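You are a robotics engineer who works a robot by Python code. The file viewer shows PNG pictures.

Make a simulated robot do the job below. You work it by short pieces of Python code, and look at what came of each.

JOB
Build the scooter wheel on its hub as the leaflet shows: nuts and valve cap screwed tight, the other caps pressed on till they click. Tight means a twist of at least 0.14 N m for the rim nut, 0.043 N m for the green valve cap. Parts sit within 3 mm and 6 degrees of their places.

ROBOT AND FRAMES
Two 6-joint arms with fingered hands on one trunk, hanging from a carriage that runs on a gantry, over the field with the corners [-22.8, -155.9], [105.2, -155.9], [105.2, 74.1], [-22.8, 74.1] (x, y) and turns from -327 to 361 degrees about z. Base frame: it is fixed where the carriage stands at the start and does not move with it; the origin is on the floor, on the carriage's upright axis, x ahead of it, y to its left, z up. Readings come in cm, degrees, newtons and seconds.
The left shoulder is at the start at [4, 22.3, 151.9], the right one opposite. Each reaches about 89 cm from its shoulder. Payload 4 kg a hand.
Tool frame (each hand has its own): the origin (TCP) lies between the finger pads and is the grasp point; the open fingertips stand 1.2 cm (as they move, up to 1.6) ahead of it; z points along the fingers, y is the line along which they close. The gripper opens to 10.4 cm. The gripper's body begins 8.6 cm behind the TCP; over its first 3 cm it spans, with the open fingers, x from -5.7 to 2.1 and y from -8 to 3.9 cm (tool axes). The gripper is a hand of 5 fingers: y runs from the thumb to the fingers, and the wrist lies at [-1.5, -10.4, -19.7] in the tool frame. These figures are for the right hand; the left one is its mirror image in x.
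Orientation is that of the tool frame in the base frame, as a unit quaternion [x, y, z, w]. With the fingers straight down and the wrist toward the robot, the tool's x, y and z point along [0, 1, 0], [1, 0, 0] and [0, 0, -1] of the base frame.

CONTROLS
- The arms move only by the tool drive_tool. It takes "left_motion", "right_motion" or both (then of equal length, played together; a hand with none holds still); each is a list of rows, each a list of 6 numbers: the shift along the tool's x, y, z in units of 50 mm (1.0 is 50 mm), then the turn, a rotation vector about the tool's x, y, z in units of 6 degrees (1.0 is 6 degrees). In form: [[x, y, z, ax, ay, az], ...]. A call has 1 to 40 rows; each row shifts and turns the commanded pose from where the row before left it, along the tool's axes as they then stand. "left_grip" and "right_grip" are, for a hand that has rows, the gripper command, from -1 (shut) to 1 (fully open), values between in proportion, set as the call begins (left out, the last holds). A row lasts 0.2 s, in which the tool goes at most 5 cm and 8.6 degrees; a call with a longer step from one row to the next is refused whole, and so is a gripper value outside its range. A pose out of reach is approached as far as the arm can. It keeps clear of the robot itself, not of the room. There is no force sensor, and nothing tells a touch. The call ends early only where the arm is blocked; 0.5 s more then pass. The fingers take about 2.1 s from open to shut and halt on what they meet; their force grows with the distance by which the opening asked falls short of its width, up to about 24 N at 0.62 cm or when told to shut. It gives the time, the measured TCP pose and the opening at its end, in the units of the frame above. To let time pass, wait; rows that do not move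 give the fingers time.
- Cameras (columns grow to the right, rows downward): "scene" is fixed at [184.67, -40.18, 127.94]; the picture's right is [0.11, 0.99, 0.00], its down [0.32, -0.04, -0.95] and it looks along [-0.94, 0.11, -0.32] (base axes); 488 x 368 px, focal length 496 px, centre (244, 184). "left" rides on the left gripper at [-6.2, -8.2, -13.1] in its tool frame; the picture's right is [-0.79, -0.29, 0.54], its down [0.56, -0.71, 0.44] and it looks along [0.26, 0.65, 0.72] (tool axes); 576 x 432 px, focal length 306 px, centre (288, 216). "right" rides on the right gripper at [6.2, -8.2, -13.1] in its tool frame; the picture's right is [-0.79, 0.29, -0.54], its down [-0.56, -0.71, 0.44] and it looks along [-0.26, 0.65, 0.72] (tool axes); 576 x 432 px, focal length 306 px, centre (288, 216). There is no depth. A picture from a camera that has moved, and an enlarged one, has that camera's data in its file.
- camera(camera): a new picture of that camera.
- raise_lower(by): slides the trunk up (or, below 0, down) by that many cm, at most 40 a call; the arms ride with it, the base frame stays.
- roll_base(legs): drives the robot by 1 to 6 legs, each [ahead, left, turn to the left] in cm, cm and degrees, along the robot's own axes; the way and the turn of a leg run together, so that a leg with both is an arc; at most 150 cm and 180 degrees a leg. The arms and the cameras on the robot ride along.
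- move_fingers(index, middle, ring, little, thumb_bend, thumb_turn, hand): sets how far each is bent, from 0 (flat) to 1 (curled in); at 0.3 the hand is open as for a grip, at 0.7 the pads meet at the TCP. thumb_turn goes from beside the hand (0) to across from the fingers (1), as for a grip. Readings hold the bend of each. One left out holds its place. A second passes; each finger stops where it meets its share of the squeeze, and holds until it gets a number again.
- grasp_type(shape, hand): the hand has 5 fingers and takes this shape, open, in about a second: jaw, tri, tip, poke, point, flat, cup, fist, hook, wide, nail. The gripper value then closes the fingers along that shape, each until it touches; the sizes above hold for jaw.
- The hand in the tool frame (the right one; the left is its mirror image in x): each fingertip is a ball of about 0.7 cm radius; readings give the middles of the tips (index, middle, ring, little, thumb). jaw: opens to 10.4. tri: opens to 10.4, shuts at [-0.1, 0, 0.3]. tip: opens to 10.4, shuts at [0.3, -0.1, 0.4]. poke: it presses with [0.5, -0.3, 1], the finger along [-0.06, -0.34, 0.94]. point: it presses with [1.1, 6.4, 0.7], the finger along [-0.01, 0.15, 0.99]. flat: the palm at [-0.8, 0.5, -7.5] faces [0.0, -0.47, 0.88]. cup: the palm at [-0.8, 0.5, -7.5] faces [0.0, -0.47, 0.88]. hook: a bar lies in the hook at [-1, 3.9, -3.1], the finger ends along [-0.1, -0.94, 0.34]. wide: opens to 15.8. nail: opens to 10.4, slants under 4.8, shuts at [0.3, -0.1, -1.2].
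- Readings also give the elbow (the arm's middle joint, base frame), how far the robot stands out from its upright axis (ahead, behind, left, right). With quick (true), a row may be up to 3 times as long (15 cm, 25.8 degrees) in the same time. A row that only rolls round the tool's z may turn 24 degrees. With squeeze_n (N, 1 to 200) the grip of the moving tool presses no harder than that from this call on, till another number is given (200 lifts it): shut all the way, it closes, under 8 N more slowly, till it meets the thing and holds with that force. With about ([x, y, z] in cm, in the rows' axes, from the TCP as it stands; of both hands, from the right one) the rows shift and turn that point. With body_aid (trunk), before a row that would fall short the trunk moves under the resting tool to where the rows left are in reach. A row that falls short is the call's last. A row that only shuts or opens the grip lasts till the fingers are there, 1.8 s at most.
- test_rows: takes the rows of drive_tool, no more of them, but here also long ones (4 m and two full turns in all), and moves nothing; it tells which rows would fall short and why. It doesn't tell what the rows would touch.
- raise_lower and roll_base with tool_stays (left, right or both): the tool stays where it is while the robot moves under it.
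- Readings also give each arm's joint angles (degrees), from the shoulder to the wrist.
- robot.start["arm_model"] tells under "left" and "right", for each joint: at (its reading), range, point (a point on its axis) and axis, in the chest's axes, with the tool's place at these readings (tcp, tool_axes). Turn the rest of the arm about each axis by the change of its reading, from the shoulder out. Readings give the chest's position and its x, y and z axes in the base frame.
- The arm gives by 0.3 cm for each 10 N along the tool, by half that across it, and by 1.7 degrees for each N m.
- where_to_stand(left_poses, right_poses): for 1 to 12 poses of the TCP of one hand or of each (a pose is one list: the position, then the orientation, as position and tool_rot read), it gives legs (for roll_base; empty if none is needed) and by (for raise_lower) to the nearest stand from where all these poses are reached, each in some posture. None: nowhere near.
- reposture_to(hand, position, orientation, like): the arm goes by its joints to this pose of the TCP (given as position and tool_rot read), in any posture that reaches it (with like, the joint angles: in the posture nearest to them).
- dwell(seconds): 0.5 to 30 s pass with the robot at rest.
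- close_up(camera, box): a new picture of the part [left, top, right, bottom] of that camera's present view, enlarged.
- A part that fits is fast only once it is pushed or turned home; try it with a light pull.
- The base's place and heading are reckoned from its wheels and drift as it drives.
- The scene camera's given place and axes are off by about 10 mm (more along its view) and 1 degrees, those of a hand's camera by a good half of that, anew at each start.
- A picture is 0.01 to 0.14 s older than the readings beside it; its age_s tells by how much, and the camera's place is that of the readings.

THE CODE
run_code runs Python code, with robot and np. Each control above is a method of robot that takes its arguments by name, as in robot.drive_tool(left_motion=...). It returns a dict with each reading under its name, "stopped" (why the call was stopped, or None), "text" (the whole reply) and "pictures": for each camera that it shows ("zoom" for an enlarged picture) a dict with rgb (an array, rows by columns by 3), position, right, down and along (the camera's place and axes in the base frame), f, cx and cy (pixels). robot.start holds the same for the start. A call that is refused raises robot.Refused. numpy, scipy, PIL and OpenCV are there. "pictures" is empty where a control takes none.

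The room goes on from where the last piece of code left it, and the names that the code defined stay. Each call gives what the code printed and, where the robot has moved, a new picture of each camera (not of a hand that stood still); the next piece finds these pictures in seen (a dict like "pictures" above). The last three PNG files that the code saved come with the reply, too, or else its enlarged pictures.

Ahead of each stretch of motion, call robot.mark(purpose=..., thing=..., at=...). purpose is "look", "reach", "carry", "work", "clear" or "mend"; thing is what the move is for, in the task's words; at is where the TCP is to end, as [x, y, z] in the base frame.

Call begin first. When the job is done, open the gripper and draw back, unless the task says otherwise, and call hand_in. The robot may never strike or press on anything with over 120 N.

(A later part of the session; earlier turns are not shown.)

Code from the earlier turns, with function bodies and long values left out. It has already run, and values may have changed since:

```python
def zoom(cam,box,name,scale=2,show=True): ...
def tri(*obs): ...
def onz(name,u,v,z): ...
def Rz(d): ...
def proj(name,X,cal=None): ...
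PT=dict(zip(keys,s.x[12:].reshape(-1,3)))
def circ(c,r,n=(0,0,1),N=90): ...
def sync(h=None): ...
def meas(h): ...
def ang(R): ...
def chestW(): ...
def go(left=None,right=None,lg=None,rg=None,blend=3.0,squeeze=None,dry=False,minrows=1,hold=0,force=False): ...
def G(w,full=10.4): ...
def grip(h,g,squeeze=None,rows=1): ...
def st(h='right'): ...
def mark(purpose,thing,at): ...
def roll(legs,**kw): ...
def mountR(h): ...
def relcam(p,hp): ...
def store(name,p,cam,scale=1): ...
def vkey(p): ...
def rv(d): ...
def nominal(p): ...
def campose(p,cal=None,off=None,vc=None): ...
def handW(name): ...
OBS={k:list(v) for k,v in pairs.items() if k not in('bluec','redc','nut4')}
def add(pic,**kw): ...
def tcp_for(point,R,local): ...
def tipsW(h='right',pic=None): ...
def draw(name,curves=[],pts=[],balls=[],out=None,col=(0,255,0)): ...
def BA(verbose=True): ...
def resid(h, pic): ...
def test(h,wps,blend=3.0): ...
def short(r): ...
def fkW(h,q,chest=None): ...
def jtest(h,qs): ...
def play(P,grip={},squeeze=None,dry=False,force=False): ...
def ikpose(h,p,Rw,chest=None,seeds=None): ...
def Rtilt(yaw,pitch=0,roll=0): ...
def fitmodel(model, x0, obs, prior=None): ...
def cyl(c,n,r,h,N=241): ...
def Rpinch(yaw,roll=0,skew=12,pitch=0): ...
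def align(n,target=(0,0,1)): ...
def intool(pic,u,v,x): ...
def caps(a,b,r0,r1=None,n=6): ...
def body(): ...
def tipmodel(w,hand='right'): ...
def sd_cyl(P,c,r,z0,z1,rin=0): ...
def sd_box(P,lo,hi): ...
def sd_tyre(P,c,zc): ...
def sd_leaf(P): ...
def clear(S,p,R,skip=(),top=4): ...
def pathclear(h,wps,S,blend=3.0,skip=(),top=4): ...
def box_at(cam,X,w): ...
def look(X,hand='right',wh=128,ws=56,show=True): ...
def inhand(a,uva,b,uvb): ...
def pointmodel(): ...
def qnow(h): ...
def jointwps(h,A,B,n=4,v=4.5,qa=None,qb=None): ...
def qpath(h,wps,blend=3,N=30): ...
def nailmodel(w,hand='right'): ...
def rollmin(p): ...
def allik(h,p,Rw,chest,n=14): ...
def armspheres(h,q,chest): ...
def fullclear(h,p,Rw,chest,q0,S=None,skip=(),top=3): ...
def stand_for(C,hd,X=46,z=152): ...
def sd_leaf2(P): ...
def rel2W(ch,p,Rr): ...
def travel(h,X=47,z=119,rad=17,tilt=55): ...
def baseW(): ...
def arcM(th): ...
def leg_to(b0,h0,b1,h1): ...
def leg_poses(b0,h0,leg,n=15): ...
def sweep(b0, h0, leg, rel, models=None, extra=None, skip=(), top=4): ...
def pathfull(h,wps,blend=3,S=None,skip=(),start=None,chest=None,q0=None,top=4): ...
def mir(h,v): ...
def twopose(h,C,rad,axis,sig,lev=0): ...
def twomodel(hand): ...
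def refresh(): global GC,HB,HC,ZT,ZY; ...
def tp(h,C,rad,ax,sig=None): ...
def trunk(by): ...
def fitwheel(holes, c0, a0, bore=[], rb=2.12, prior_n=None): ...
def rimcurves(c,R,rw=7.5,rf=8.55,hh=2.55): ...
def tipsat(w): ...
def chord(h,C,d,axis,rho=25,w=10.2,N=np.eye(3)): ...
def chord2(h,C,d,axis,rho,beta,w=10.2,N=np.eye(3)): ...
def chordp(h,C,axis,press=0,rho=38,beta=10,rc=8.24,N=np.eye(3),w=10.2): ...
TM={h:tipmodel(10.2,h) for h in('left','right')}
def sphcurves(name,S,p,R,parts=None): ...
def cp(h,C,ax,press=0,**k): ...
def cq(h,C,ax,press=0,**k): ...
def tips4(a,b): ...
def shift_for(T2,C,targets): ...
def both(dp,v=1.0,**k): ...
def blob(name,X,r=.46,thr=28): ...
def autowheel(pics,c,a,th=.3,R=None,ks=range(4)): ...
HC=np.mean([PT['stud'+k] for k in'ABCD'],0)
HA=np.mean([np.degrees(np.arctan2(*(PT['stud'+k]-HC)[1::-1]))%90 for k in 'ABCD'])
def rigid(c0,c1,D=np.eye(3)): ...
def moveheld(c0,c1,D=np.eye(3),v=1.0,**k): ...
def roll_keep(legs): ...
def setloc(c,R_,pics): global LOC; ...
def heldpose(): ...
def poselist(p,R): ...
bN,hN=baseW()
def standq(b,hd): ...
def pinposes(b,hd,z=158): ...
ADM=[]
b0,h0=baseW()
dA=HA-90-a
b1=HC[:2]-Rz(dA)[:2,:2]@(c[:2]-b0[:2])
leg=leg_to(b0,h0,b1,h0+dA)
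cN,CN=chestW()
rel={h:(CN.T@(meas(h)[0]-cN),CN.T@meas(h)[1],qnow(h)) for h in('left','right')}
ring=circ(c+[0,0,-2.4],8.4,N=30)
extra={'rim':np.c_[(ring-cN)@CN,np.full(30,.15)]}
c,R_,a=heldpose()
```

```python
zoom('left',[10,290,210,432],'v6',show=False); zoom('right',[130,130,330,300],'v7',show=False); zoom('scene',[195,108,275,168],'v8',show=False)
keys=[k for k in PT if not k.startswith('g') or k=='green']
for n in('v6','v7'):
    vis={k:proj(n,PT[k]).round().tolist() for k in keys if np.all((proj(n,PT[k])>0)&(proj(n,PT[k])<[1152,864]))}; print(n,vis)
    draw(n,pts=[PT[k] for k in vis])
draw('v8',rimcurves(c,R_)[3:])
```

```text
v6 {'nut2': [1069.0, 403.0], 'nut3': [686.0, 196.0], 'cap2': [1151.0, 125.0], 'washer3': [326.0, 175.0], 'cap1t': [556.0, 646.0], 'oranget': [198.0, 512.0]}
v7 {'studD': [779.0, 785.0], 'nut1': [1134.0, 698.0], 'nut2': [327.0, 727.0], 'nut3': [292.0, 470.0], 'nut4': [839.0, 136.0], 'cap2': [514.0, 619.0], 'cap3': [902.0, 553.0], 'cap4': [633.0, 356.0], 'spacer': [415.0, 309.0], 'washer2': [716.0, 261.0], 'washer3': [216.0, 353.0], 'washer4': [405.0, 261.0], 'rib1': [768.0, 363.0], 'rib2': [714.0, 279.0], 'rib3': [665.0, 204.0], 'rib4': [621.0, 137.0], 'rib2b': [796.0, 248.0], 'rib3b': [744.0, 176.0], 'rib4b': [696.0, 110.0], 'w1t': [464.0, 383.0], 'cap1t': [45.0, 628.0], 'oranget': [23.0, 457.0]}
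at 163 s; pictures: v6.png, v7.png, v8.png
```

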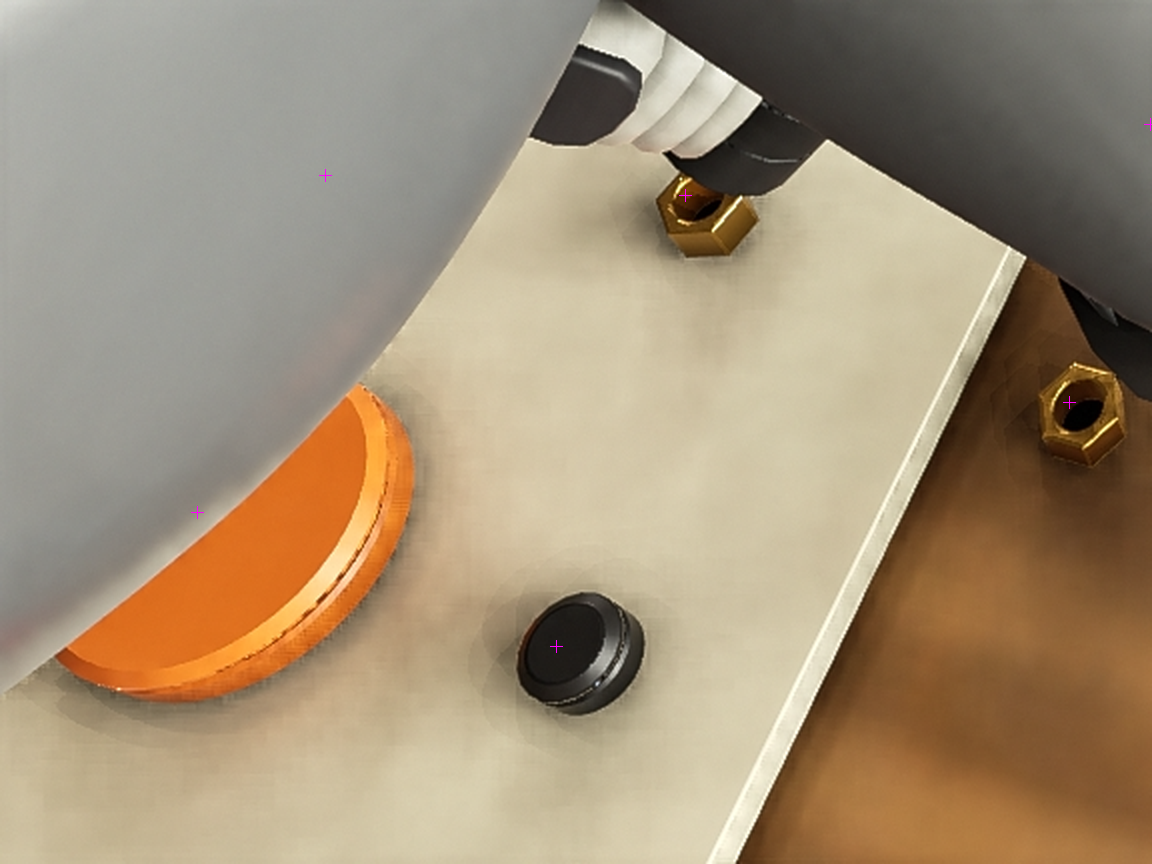

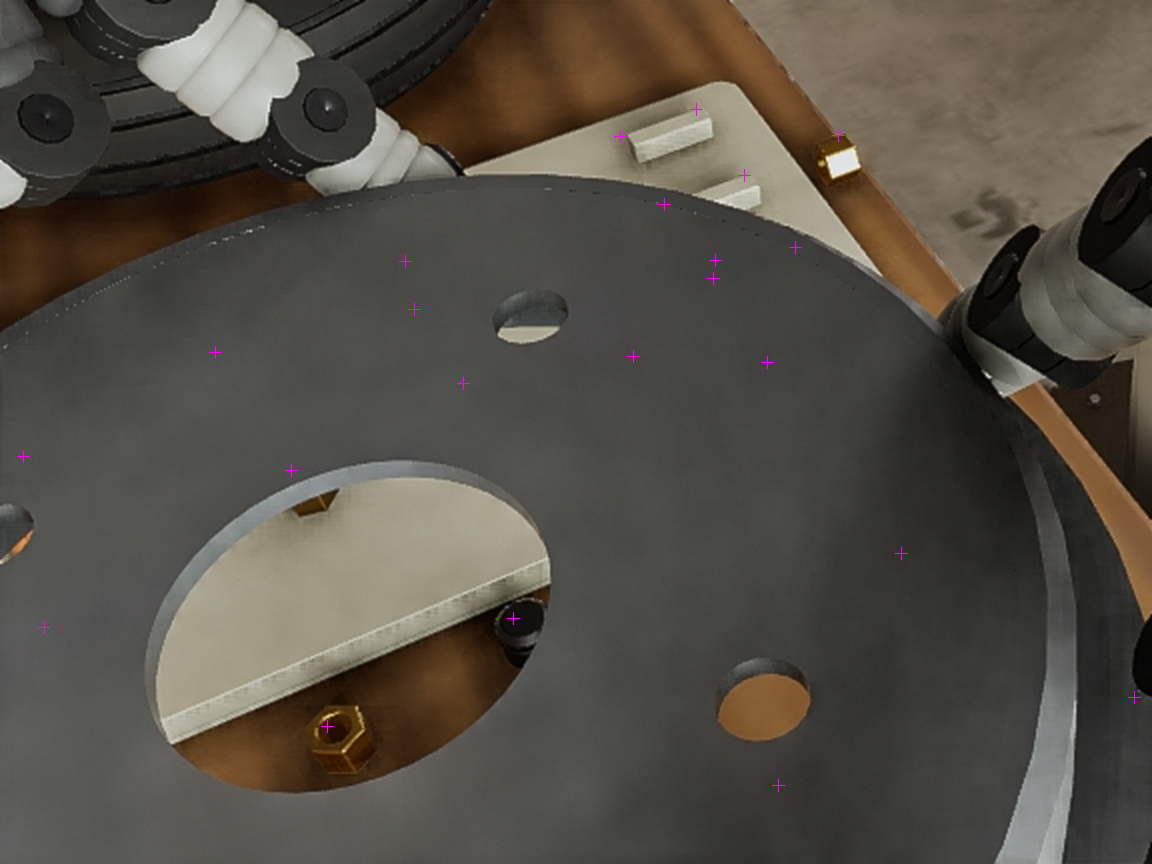

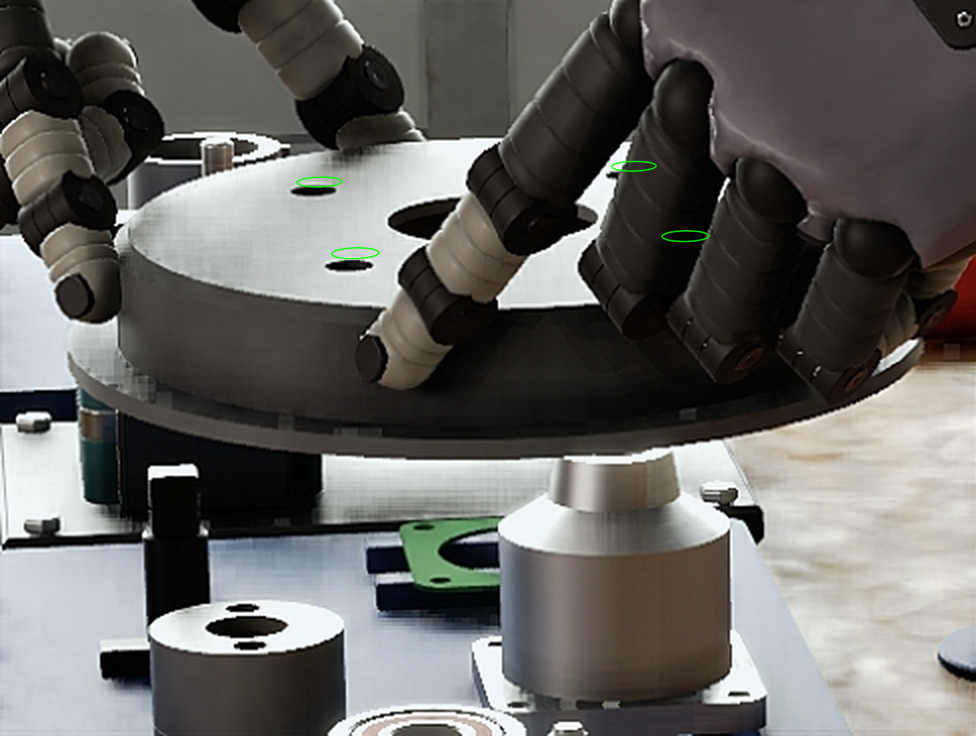

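```python
add('v6',nut2=(1078,405),cap1t=(566,643)); add('v7',nut2=(336,726),cap2=(521,619),rib4=(626,136),rib4b=(701,109))
# the held rim's holes, seen by all three cameras
add('v7',g30=(530,317),g33=(764,699)); add('v2',g30=(678,389),g31=(655,566),g32=(924,622),g33=(888,426)); add('v1',g31=(230,471),g32=(270,667))
print([proj('v8',c+R_@(4.6*np.array([np.cos(k*np.pi/2),np.sin(k*np.pi/2),0]))).round() for k in range(4)],[proj('v2',c+R_@(4.6*np.array([np.cos(k*np.pi/2),np.sin(k*np.pi/2),0]))).round() for k in range(4)])
add('v8',g30=(349,265),g33=(313,190))
BA(); HC=np.mean([PT['stud'+k] for k in'ABCD'],0)
g3=np.array([PT['g3%d'%k] for k in range(4)]); print(g3,g3.mean(0),HC)
c,R_,a=fitwheel([(n,k,u,v) for k in range(4) for n,u,v in OBS['g3%d'%k]],g3.mean(0),-42.6)
setloc(c,R_,{'right':'v7','left':'v2'}); print(LOC['left'][0],LOC['right'][0],(tips4('v7','v2')-c)@R_)
```

```text
[array([355., 253.]), array([685., 236.]), array([634., 166.]), array([320., 182.])] [array([681., 387.]), array([657., 568.]), array([932., 627.]), array([894., 427.])]
  tip b2 [-0.05, -2.72, 0.27] [ 0.12 -0.09]
rms 0.5679140325489428
scene [-0.03  0.31 -0.62 -0.22 -0.46  0.88] +- [0.29 0.12 0.21 0.05 0.11 0.06]
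right [-0.68  0.19  0.3  -0.03 -0.07  0.06] +- [0.03 0.03 0.04 0.06 0.06 0.07]
left [ 0.09  0.52 -0.23  0.3   0.47  0.21] +- [0.07 0.05 0.06 0.09 0.09 0.1 ]
stand 4 [-0.    0.16  0.   -0.11] +- [0.15 0.16 0.02 0.14]
stand 7 [ 0.12  0.2   0.01 -0.08] +- [0.16 0.12 0.02 0.16]
('left', 123.4) [ 0.02 -0.01 -0.   -0.03 -0.05 -0.  ]
('right', 123.4) [-0.02  0.01  0.02  0.03  0.    0.02]
('left', 163.2) [-0.01 -0.01  0.04 -0.07 -0.04 -0.01]
('right', 163.2) [0.01 0.01 0.01 0.08 0.03 0.01]
[[ 70.1  -32.91 102.43]
 [ 69.81 -26.4  102.49]
 [ 63.32 -26.66 102.62]
 [ 63.57 -33.2  102.58]] [ 66.7  -29.79 102.53] [ 65.77 -31.33  90.58]
wheel [ 66.7  -29.79 102.53   0.32   1.27 -42.61] +- [0.01 0.01 0.02 0.3  0.26 0.16] rms 0.39
[-5.52 -0.48  3.12] [ 5.67 -0.57  3.18] [[ 5.96 -5.4  -0.76]
 [-5.21 -6.24 -1.03]
 [ 7.21  3.28 -0.73]
 [-3.33  7.56 -0.86]]
at 163 s; pictures: none, as the robot has not moved
```

```python
HA=np.mean([np.degrees(np.arctan2(*(PT['stud'+k]-HC)[1::-1]))%90 for k in 'ABCD'])
b0,h0=baseW(); dA=HA-90-a; b1=HC[:2]-Rz(dA)[:2,:2]@(c[:2]-b0[:2]); leg=leg_to(b0,h0,b1,h0+dA); print(leg)
r=roll_keep([leg])
c,R_,a=heldpose(); print(c,a)
if np.linalg.norm(c[:2]-HC[:2])<.9:
    trunk(round(92.55-c[2],2))
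c,R_,a=heldpose(); print(c,a)
zoom('right',[100,165,310,365],'v1'); zoom('left',[300,165,500,345],'v2'); zoom('scene',[192,148,272,208],'v3')
```

```text
[0.66, 0.45, -2.37]
base [35.7, 10.49, -53.8] chest [35.64, 10.12, 157.79]
[ 65.78 -31.28 102.49] -44.82124261739218
trunk [35.5, 10.14, 148.02] [-65.2, 14.8]
[ 65.86 -31.36  92.61] -44.82124261739218
at 166 s; pictures: scene, right, left, v1.png, v2.png, v3.png
```

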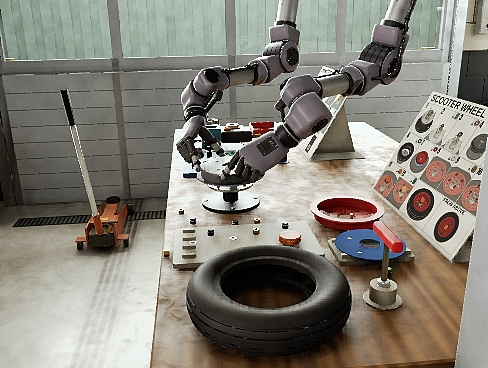

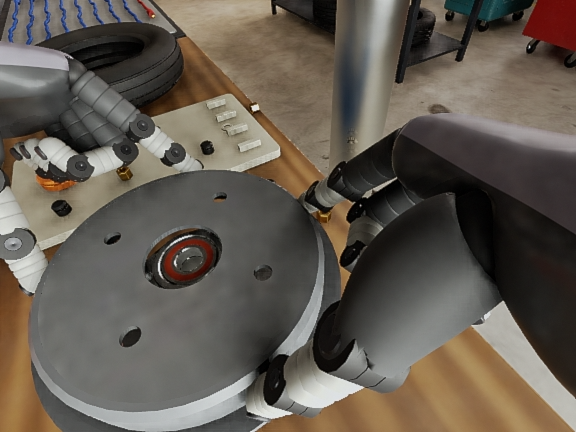

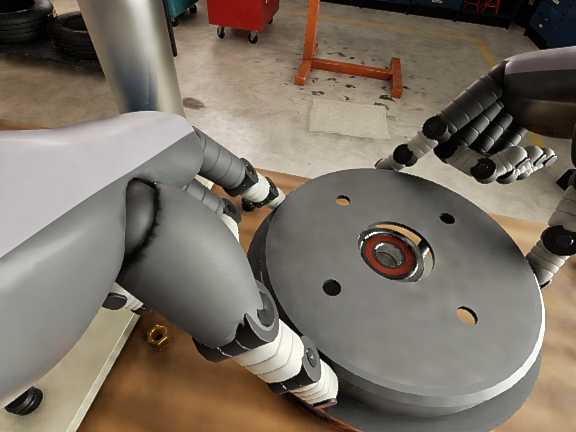

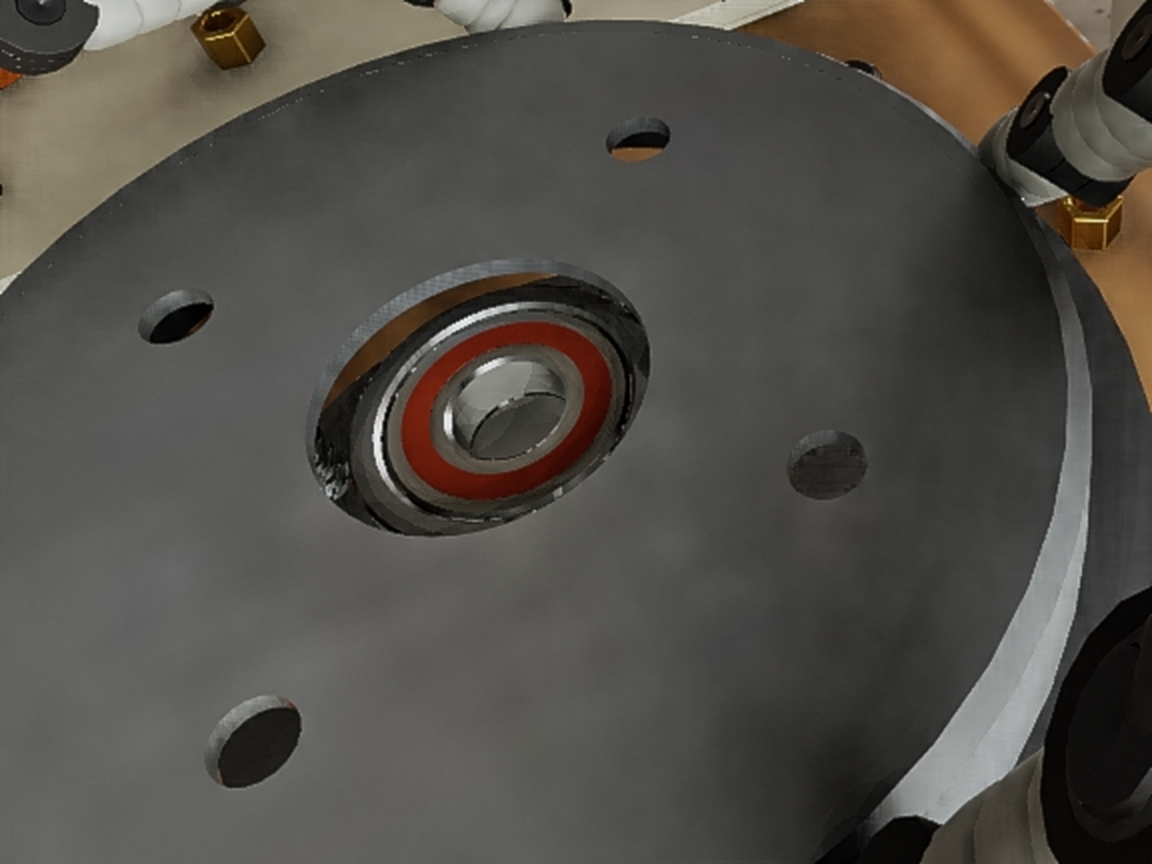

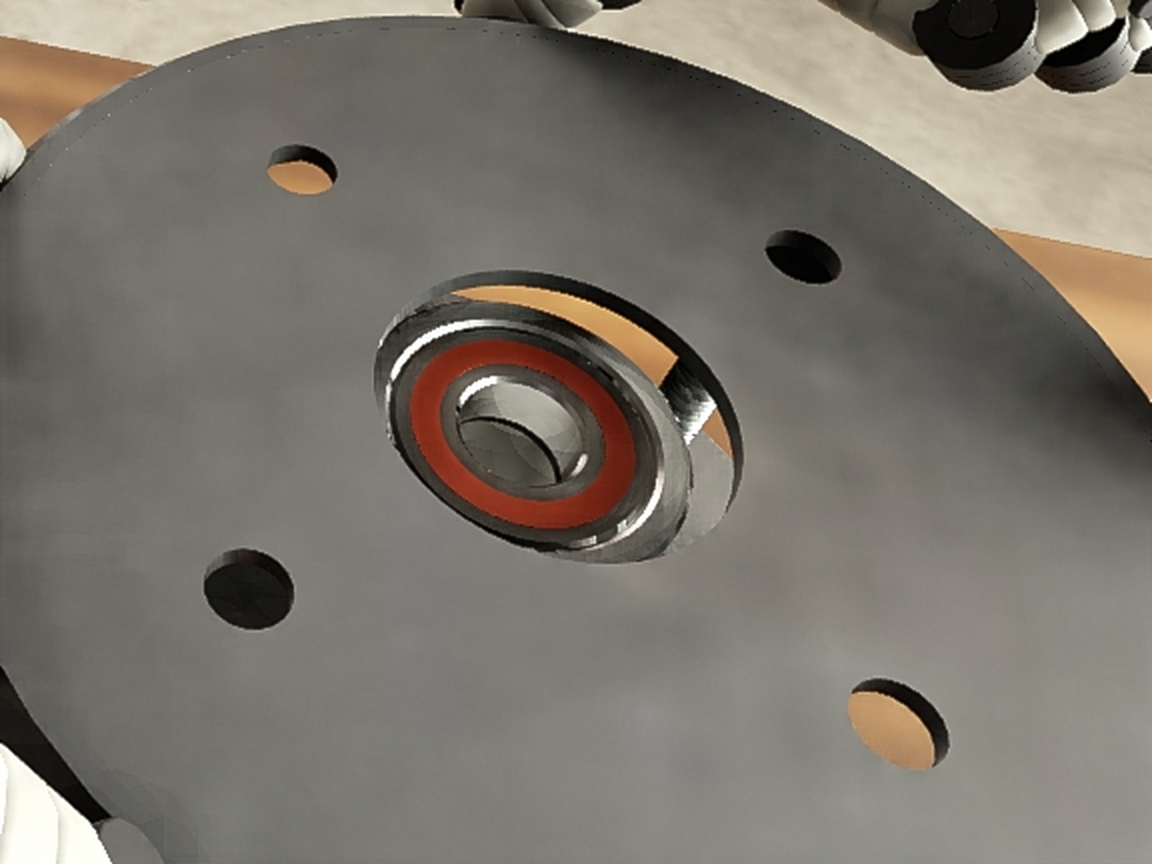

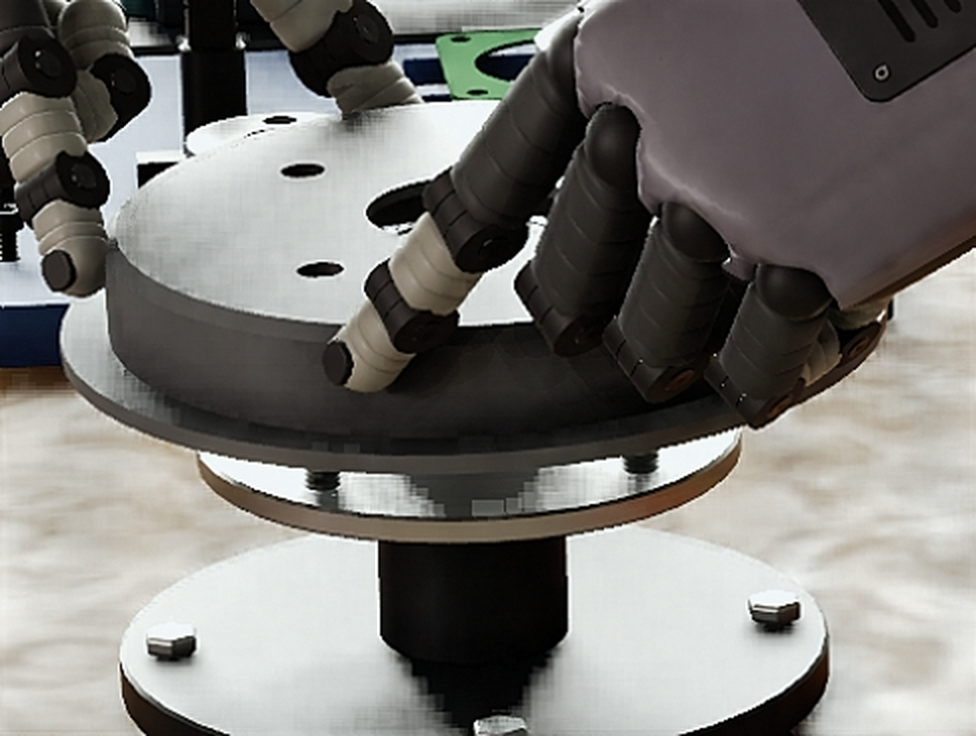

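```python
H1=[('v1',0,638,139),('v1',1,176,316),('v1',2,253,741),('v1',3,827,464),('v2',0,302,169),('v2',1,249,588),('v2',2,898,724),('v2',3,803,257)]
c,R_,a=fitwheel(H1,c,a); cS,RS_,aS=fitwheel(H1+[('v3',0,320,269),('v3',3,302,170)],c,a)
B,e=tri(('v1',506,409),('v2',523,433)); print('bearing',B,e,'HC',HC,'rel',c-B)
for n,uv in(('v1',(506,409)),('v2',(523,433))):
    cc,Rr,aa=fitwheel([o for o in H1 if o[0]==n],c,a); print(n,cc-onz(n,*uv,B[2]))
print((tips4('v1','v2')-c)@R_, R_[:,2])
print('nut3',proj('v1',PT['nut3']),'holes scene',[proj('v3',c+R_@(4.6*np.array([np.cos(k*np.pi/2),np.sin(k*np.pi/2),0]))).round() for k in (0,3)])
```

```text
wheel [ 65.65 -31.17  92.35   1.76   1.69 -45.14] +- [0.01 0.01 0.01 0.25 0.26 0.13] rms 0.48
wheel [ 65.65 -31.18  92.35   1.75   1.74 -45.15] +- [0.01 0.01 0.01 0.22 0.22 0.12] rms 0.57
bearing [ 65.78 -31.29  91.55] [0.01, 0.01] HC [ 65.77 -31.33  90.58] rel [-0.13  0.12  0.8 ]
wheel [ 65.59 -31.17  92.41   1.67   1.92 -45.15] +- [0.04 0.02 0.05 0.45 0.42 0.23] rms 0.08
v1 [-0.18  0.11  0.86]
wheel [ 65.65 -31.2   92.32   1.71   1.87 -45.2 ] +- [0.02 0.04 0.05 0.41 0.45 0.23] rms 0.09
v2 [-0.13  0.09  0.77]
[[ 5.81 -5.52 -0.48]
 [-5.07 -6.46 -0.77]
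 [ 7.17  3.59 -0.43]
 [-3.14  7.66 -0.87]] [ 0.03 -0.03  1.  ]
nut3 [219.51  19.43] holes scene [array([322., 269.]), array([304., 171.])]
at 166 s; pictures: none, as the robot has not moved
```

```python
D=Rz(.2)@align(R_[:,2]); tgt=np.r_[B[:2]+[.01,0],0]; lat=Rz(baseW()[1])[:,1]
Wa=rigid(c,tgt+[0,0,92.15],D); Wb=rigid(c,tgt+[0,0,89.7],D); sg={'left':-1,'right':1}
W={h:[(Wa[h][0]+.12*sg[h]*lat,Wa[h][1],1.0),(Wb[h][0]+.12*sg[h]*lat,Wb[h][1],.6)] for h in Wa}
go(left=W['left'],right=W['right'],blend=.15)
for h in('left','right'): st(h)
zoom('right',[80,145,330,395],'v1'); zoom('left',[280,145,520,365],'v2'); zoom('scene',[192,152,272,212],'v3')
```

```text
left t 168.2 pos [ 71.49 -28.82  89.04] err [ 0.24  0.55 -0.18] roterr [ 0.39 -0.08 -0.41] w 9.75 bend [0.33, 0.96, 0.98, 0.99, 0.33, 0.99] 
  tips [[-0.97, 5.27, 0.51], [0.98, -0.21, -5.32], [2.78, -0.57, -6.0], [4.2, -0.84, -6.56], [0.22, -5.84, 0.22]] q [12.7, -8.1, 0.0, 69.2, 35.2, -50.4, -10.4]
right t 168.2 pos [ 61.63 -36.27  89.08] err [-0.65 -0.1  -0.04] roterr [-0.57  0.37  0.89] w 9.32 bend [0.33, 0.93, 0.95, 0.96, 0.37, 0.98] 
  tips [[1.1, 5.42, 0.41], [-1.06, -0.37, -4.77], [-2.62, -0.79, -5.59], [-4.12, -1.01, -6.22], [0.02, -5.57, 0.18]] q [13.4, -6.6, 0.0, 68.2, 38.1, -50.9, -12.5]
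at 169 s; pictures: scene, right, left, v1.png, v2.png, v3.png
```

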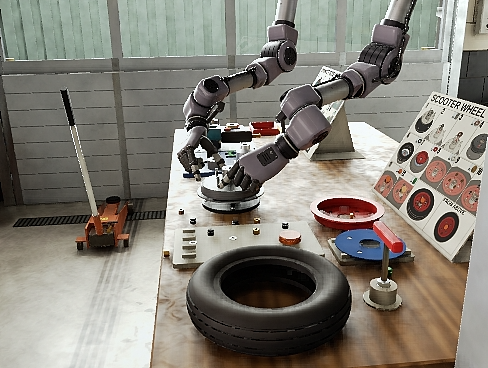

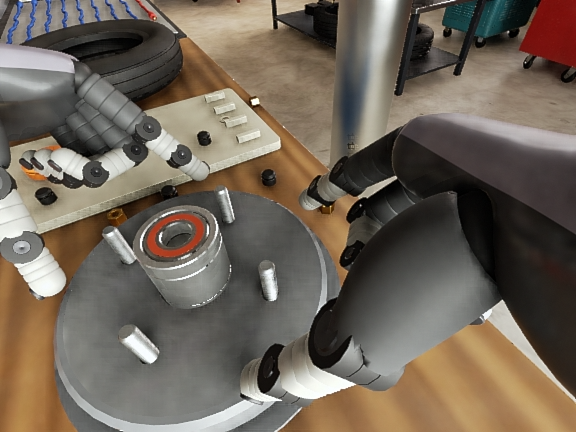

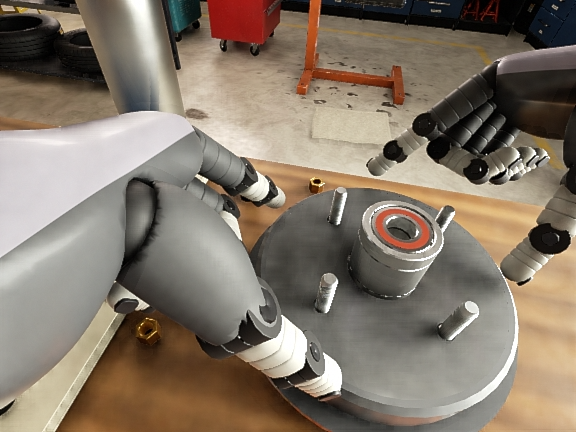

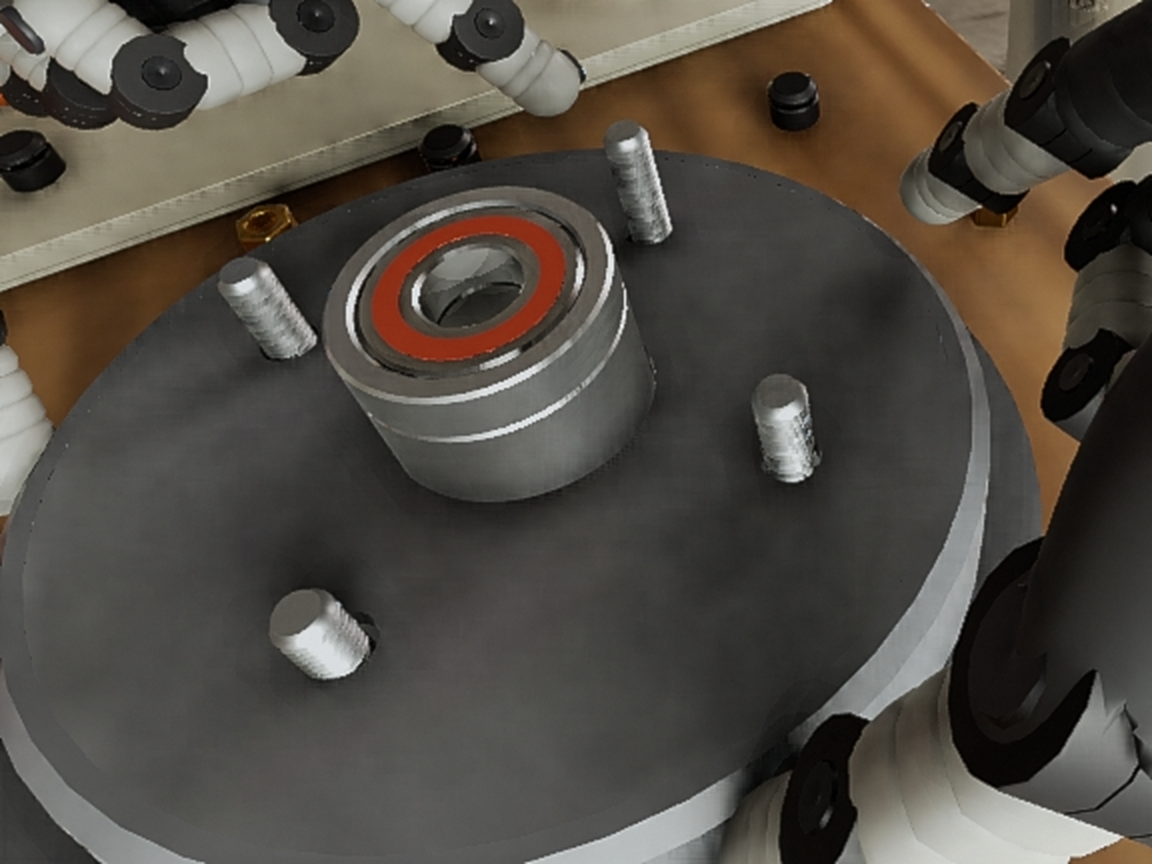

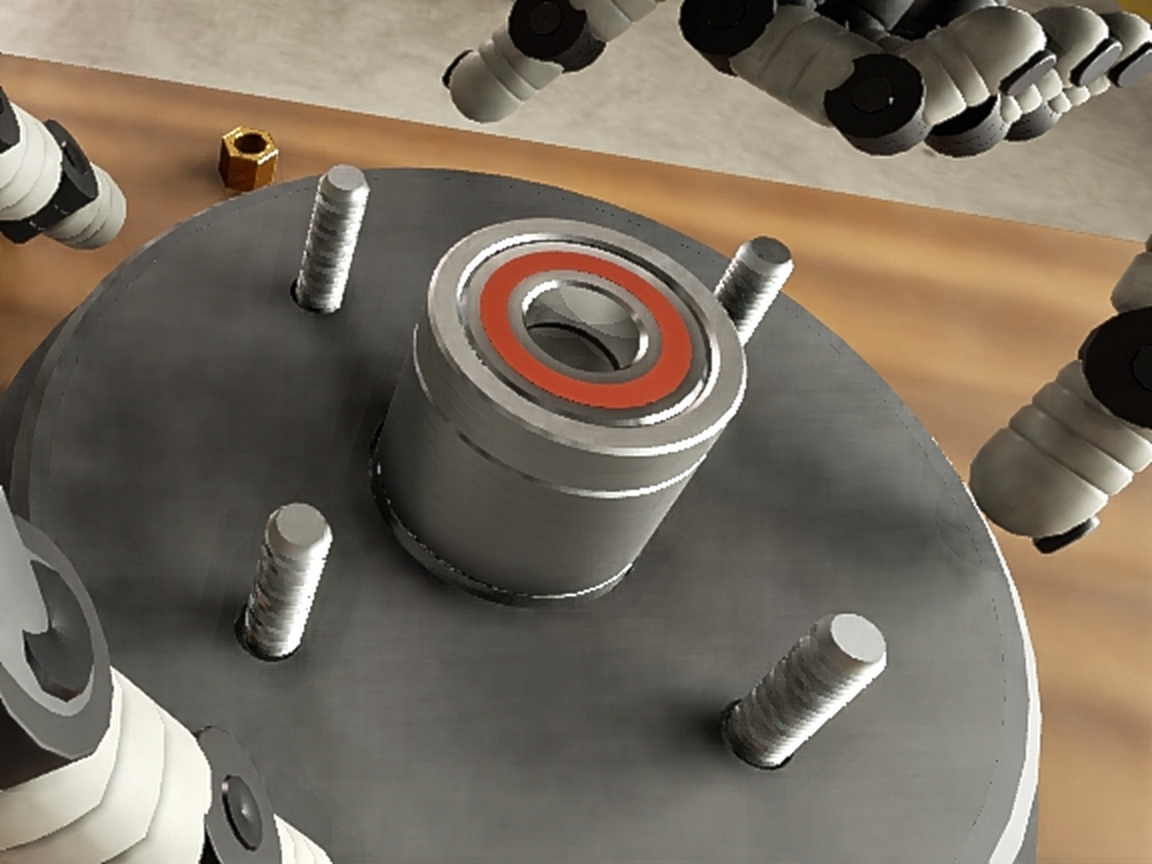

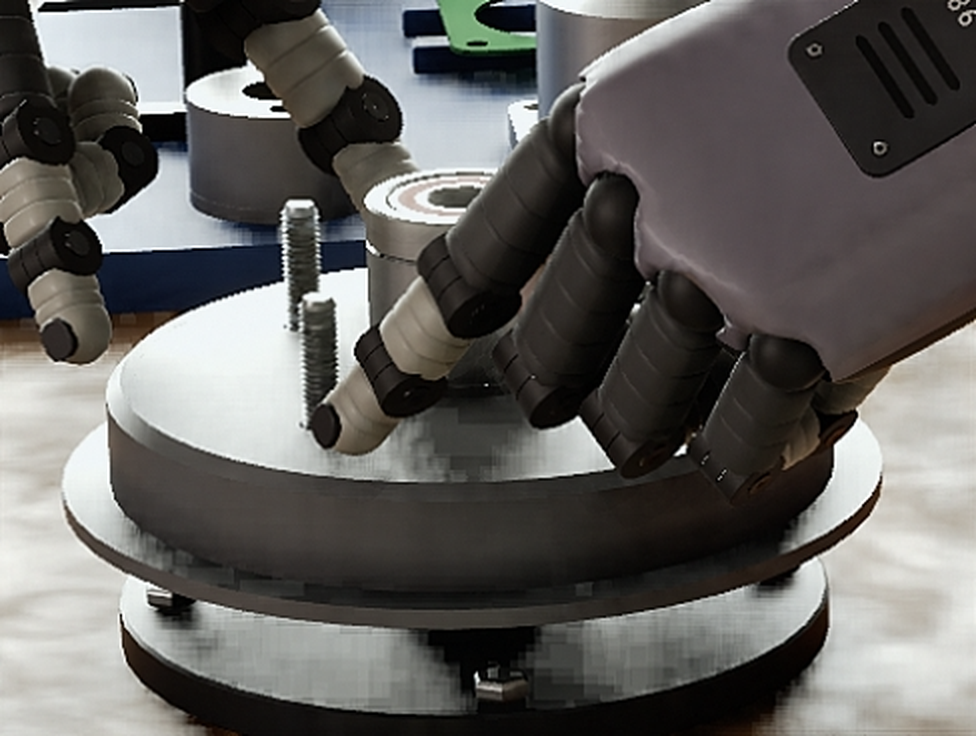

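```python
sync()
add('v1',studD=(626,132),studA=(238,272),studB=(303,612),studC=(779,391)); add('v2',studD=(344,178),studA=(301,524),studB=(855,638),studC=(769,251))
add('v3',studD=(319,298),studC=(300,205))
BA(); HC=np.mean([PT['stud'+k] for k in'ABCD'],0); print(HC,{k:PT['stud'+k] for k in 'ABCD'})
def mod(x):
    R=rv(np.r_[x[3:5],0]); n=R[:,2]; c=x[:3]
    return {'top':circ(c,x[5],n,361),'ch':circ(c-.3*n,7.5,n,361),'fl':circ(c-x[6]*n,8.55,n,361),'bore':circ(c,2.12,n,361)}
for n in('v1','v2','v3'): draw(n,list(mod(np.r_[HC[:2],87.88,0,0,7.25,2.25]).values()))
```

```text
big a1 washer3 [-3.03 -1.95]
  big a1 washer4 [-0.75 -2.7 ]
  big a1 rib1 [0.67 4.05]
  big a3 wstand [3.95 2.01]
  big b1 nut3 [-7.67 -1.  ]
  big b1 cap2 [-1.16  3.  ]
  big b1 bolt1 [ 7.59 -4.82]
  big b1 washer2 [ 3.33 -0.31]
  big b1 washer3 [-2.56  1.45]
  big b1 rib3b [ 4.7  -0.85]
  big b1 rib4b [4.63 0.17]
  big b2 nut2 [ 3.41 -7.48]
  big b2 cap2 [ 4.85 -1.87]
  big b2 cap3 [2.72 9.41]
  big b2 bolt1 [0.61 2.68]
  big d1 studA [ 6.64 -4.07]
  big d2 hubtop [-7.63  2.54]
  big d2 studA [-29.05  -6.52]
  big d2 studB [-27.65 -13.44]
  big d2 studC [-13.09  -1.73]
  big d2 studD [-18.53  -0.53]
  big d2 bolt1 [0.61 2.54]
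  big d2 bolt2 [-5.36 -3.86]
  big d3 studA [ 3.14 -1.34]
  big d3 studB [7.89 2.05]
  big d3 cap1 [-3.69 -2.38]
  big d3 bolt2 [-4.44 -3.61]
  big d4 nut2 [-11.19  -0.21]
  big d4 nut3 [-4.67  2.05]
  big d4 cap2 [-7.9  -0.64]
  big d4 cap3 [1.52 2.69]
  big d4 rib2b [3.65 2.85]
  big d4 rib3b [3.05 0.93]
  big d4 rib4b [3.07 2.43]
  big f2 nut2 [ 3.28 -6.02]
  big f2 nut3 [-6.29 -7.06]
  big f2 cap1 [-4.56 -9.39]
  big f2 bolt2 [-4.82 -4.92]
  big f4 nut2 [ 1.7  -2.56]
  big f4 cap1 [-2.06  3.42]
  big h1 studA [10.96 10.14]
  big h1 studB [ -7.79 -10.71]
  big h1 cap1 [ 4.89 -3.41]
  big h3 studC [-1.18 -5.75]
  big h3 nut3 [-4.71 -2.39]
  big h3 bolt3 [-3.84 -1.89]
  big h4 gA [-4.85  2.61]
  big h4 gB [-5.06  0.96]
  big h4 gD [4.57 9.91]
  big k1 studA [-0.91 -2.97]
  big k1 studB [6.5  2.05]
  big k1 studD [-3.53 -5.61]
  big k1 nut1 [-2.81  1.91]
  big k1 cap3 [-1.47  3.29]
  big m1 gB [-2.8   4.56]
  big m1 gC [-4.53  1.39]
  big m1 gD [ 2.   -4.93]
  big m2 washer3 [-2.62  5.74]
  big m2 washer4 [-2.45  5.65]
  big m2 cap1t [13.3  -9.49]
  big m2 oranget [-3.93 -5.68]
  big n1 studC [-1.93  3.45]
  big n1 studD [-3.96  4.52]
  big n1 nut1 [-4.88 -8.44]
  big n1 nut3 [-3.97 -1.8 ]
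  big n1 washer4 [-2.92 -2.06]
  big n1 bolt3 [3.35 3.84]
  big n1 w1t [-0.42 -5.14]
  big n1 cap1t [ 8.03 -3.82]
  big n1 oranget [ 4.55 -3.29]
  big n2 green [-0.5  -4.45]
  big n2 rB [3.94 7.83]
  big n2 rD [ 5.57 -3.03]
  big n2 bC [-2.21 -2.66]
  big n2 bD [-3.2 -3.5]
  big n3 valve [8.55 0.81]
  big n3 rA [ 1.63 -2.85]
  big n3 rB [-9.72 -3.96]
  big n3 rD [3.38 6.41]
  big n4 cap1t [-5.85  8.93]
  big n4 oranget [-6.57 -1.18]
  big p2 gB [-13.37 -12.39]
  big p2 gC [ 3.88 -2.6 ]
  big p2 gD [-1.06 13.68]
  big p3 gB [-6.02 17.05]
  big p3 gC [-1.82  7.09]
  big p3 rD [-2.25 -9.22]
  big p4 studA [-11.32  -1.93]
  big p4 bolt2 [-2.65 -8.82]
  big p4 bolt3 [ 7.84 -2.4 ]
  big r1 hubtop [-7.68 -7.29]
  big r1 studA [7.   2.08]
  big r1 studB [2.28 4.47]
  big r1 studD [ 4.69 -0.38]
  big r1 nut1 [2.2 8.2]
  big r1 nut2 [-6.25 -2.87]
  big r1 cap1 [-3.02 -1.39]
  big r1 cap2 [-4.34 -2.68]
  big r1 cap3 [1.3  4.42]
  big r1 bolt3 [-0.36  6.49]
  big r2 washer3 [-1.07 -4.2 ]
  big r3 valve [ 0.29 -3.78]
  big r3 green [2.81 3.46]
  big r3 rB [5.36 2.88]
  big r3 rD [ 6.55 -3.32]
  big r3 bA [-0.73  2.94]
  big r3 bC [1.35 3.32]
  big r3 bD [-0.17  3.06]
  big r4 wstand [-3.89  1.08]
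  big r5 washer4 [-0.37 -4.86]
  big s1 hubtop [-4.83  1.42]
  big s1 studA [-18.03  -3.99]
  big s1 studB [-17.49  -8.13]
  big s1 studC [-8.17 -0.82]
  big s1 studD [-12.02  -0.12]
  big s1 nut1 [ 0.83 13.53]
  big s1 nut2 [ 1.74 -3.39]
  big s1 nut3 [-3.86 -3.38]
  big s1 cap1 [-2.34 -5.19]
  big s1 cap2 [ 2.96 -0.74]
  big s1 cap3 [2.37 6.66]
  big s1 cap4 [-0.59  2.85]
  big s1 spacer [-6.43 -0.08]
  big s2 valve [ 4.55 -5.98]
  big s2 rB [ 1.5  -6.54]
  big s3 wstand [ 3.38 -3.99]
  big s5 washer2 [2.58 4.42]
  big s5 rib1 [1.35 3.35]
  big s5 rib4 [-4.15 -3.52]
  big s5 rib2b [3.14 4.32]
  big s6 gA [5.33 3.25]
  big s6 gB [11.37 -5.81]
  big s6 gC [12.27 -6.37]
  big s6 gD [7.91 8.8 ]
  big u1 valve [-7.83  3.65]
  big u1 rA [-6.97  4.54]
  big u1 rB [-7.21  8.14]
  big u1 bA [-1.99  3.89]
  big u1 bB [-2.9   3.67]
  big u1 bC [-2.03  5.16]
  big u1 bD [0.73 4.44]
  big u2 washer3 [ 17.05 -28.9 ]
  big u2 rA [1.25 5.77]
  big u2 bA [ -0.21 -13.07]
  big u2 bB [-0.59 -6.08]
  big u2 bC [  1.09 -10.4 ]
  big u2 bD [  0.99 -16.61]
  big u4 g20 [  9.7  -15.34]
  big u4 g21 [  4.12 -13.2 ]
  big u4 g22 [-3.49 13.38]
  big u4 g23 [4.36 0.38]
  big u5 g20 [ 8.6  17.72]
  big u5 g21 [11.45  9.7 ]
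  big u5 g22 [-16.97 -10.78]
  big u5 g23 [-7.48  5.78]
  big u6 g20 [ 6.25 -7.39]
  big u6 g21 [ 7.43 -7.21]
  big u6 g22 [-10.65  -1.63]
  big u6 g23 [-5.49 -0.66]
  big v1 studA [-5.84  3.33]
  big v1 studB [-8.49 16.06]
  big v1 studC [-3.64  3.76]
  big v1 studD [-8.93 -3.24]
  big v1 g31 [ 16.61 -15.58]
  big v1 g32 [ 3.47 -3.15]
  big v2 studA [11.47 52.67]
  big v2 studB [-51.09  12.2 ]
  big v2 studC [-11.83  13.97]
  big v2 studD [ 5.46 35.57]
  big v2 g30 [ -7.18 -45.54]
  big v2 g33 [ 27.39 -36.89]
  big v2 g31 [ 7.21 28.35]
  big v2 g32 [2.09 6.91]
  big v3 studC [-14.16  -2.5 ]
  big v3 studD [-20.09  -1.61]
  big v6 nut2 [ -5.9  -15.18]
  big v6 cap1t [13.41  8.44]
  big v7 nut2 [19.57 -1.14]
  big v7 cap2 [ 21.44 -11.49]
  big v7 rib4 [-11.69  -4.34]
  big v7 rib4b [-11.19  -5.53]
  big v7 g30 [-2.68 30.34]
  big v7 g33 [-14.09 -18.06]
  big v8 g30 [ 79.14 -24.95]
  big v8 g33 [82.86 84.07]
  tip b2 [0.86, 2.43, 0.32] [-0.22 -0.3 ]
  tip b2 [-0.05, -2.72, 0.27] [-0.17 -0.58]
  tip p2 [ 1.   10.68 -1.92] [ 0.37 -0.39]
  tip p1 [ 1.   10.68 -1.92] [-1.01 -0.44]
  tip p2 [ 3.5   9.7  -2.38] [ 0.43 -0.36]
  tip p1 [ 3.5   9.7  -2.38] [-1.14 -0.14]
  tip p3 [-1.   10.68 -1.92] [ 0.73 -0.17]
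  tip p3 [-3.5   9.7  -2.38] [ 0.93 -0.1 ]
rms 10.593419758760298
scene [ 2.9   1.67 -1.66  0.37 -2.07  4.66] +- [0.29 0.12 0.21 0.05 0.11 0.06]
right [-0.75  0.21  0.78  0.12  0.14 -0.06] +- [0.03 0.03 0.04 0.06 0.06 0.06]
left [  0.82  -5.62  -1.04 -10.53  -1.34   3.86] +- [0.06 0.05 0.06 0.08 0.09 0.1 ]
stand 7 [ 4.05  5.35 -0.23 -6.51] +- [0.16 0.11 0.02 0.15]
stand 8 [ 0.91 -0.66  0.29 -1.64] +- [0.17 0.12 0.02 0.18]
('left', 163.2) [-1.03 -1.23 -0.39 -2.03  2.   -0.25]
('right', 163.2) [ 1.03  1.23 -1.7  -2.79 -1.08  0.71]
('left', 168.2) [-0.09 -0.42  2.75 10.73 -1.04 -0.38]
('right', 168.2) [ 0.09  0.42 -0.15  0.48 -0.11  0.67]
[ 65.21 -32.39  91.11] {'A': array([ 68.57, -29.28,  90.91]), 'B': array([ 61.86, -29.31,  91.22]), 'C': array([ 61.92, -35.44,  91.23]), 'D': array([ 68.47, -35.56,  91.08])}
at 169 s; pictures: v1.png, v2.png, v3.png
```

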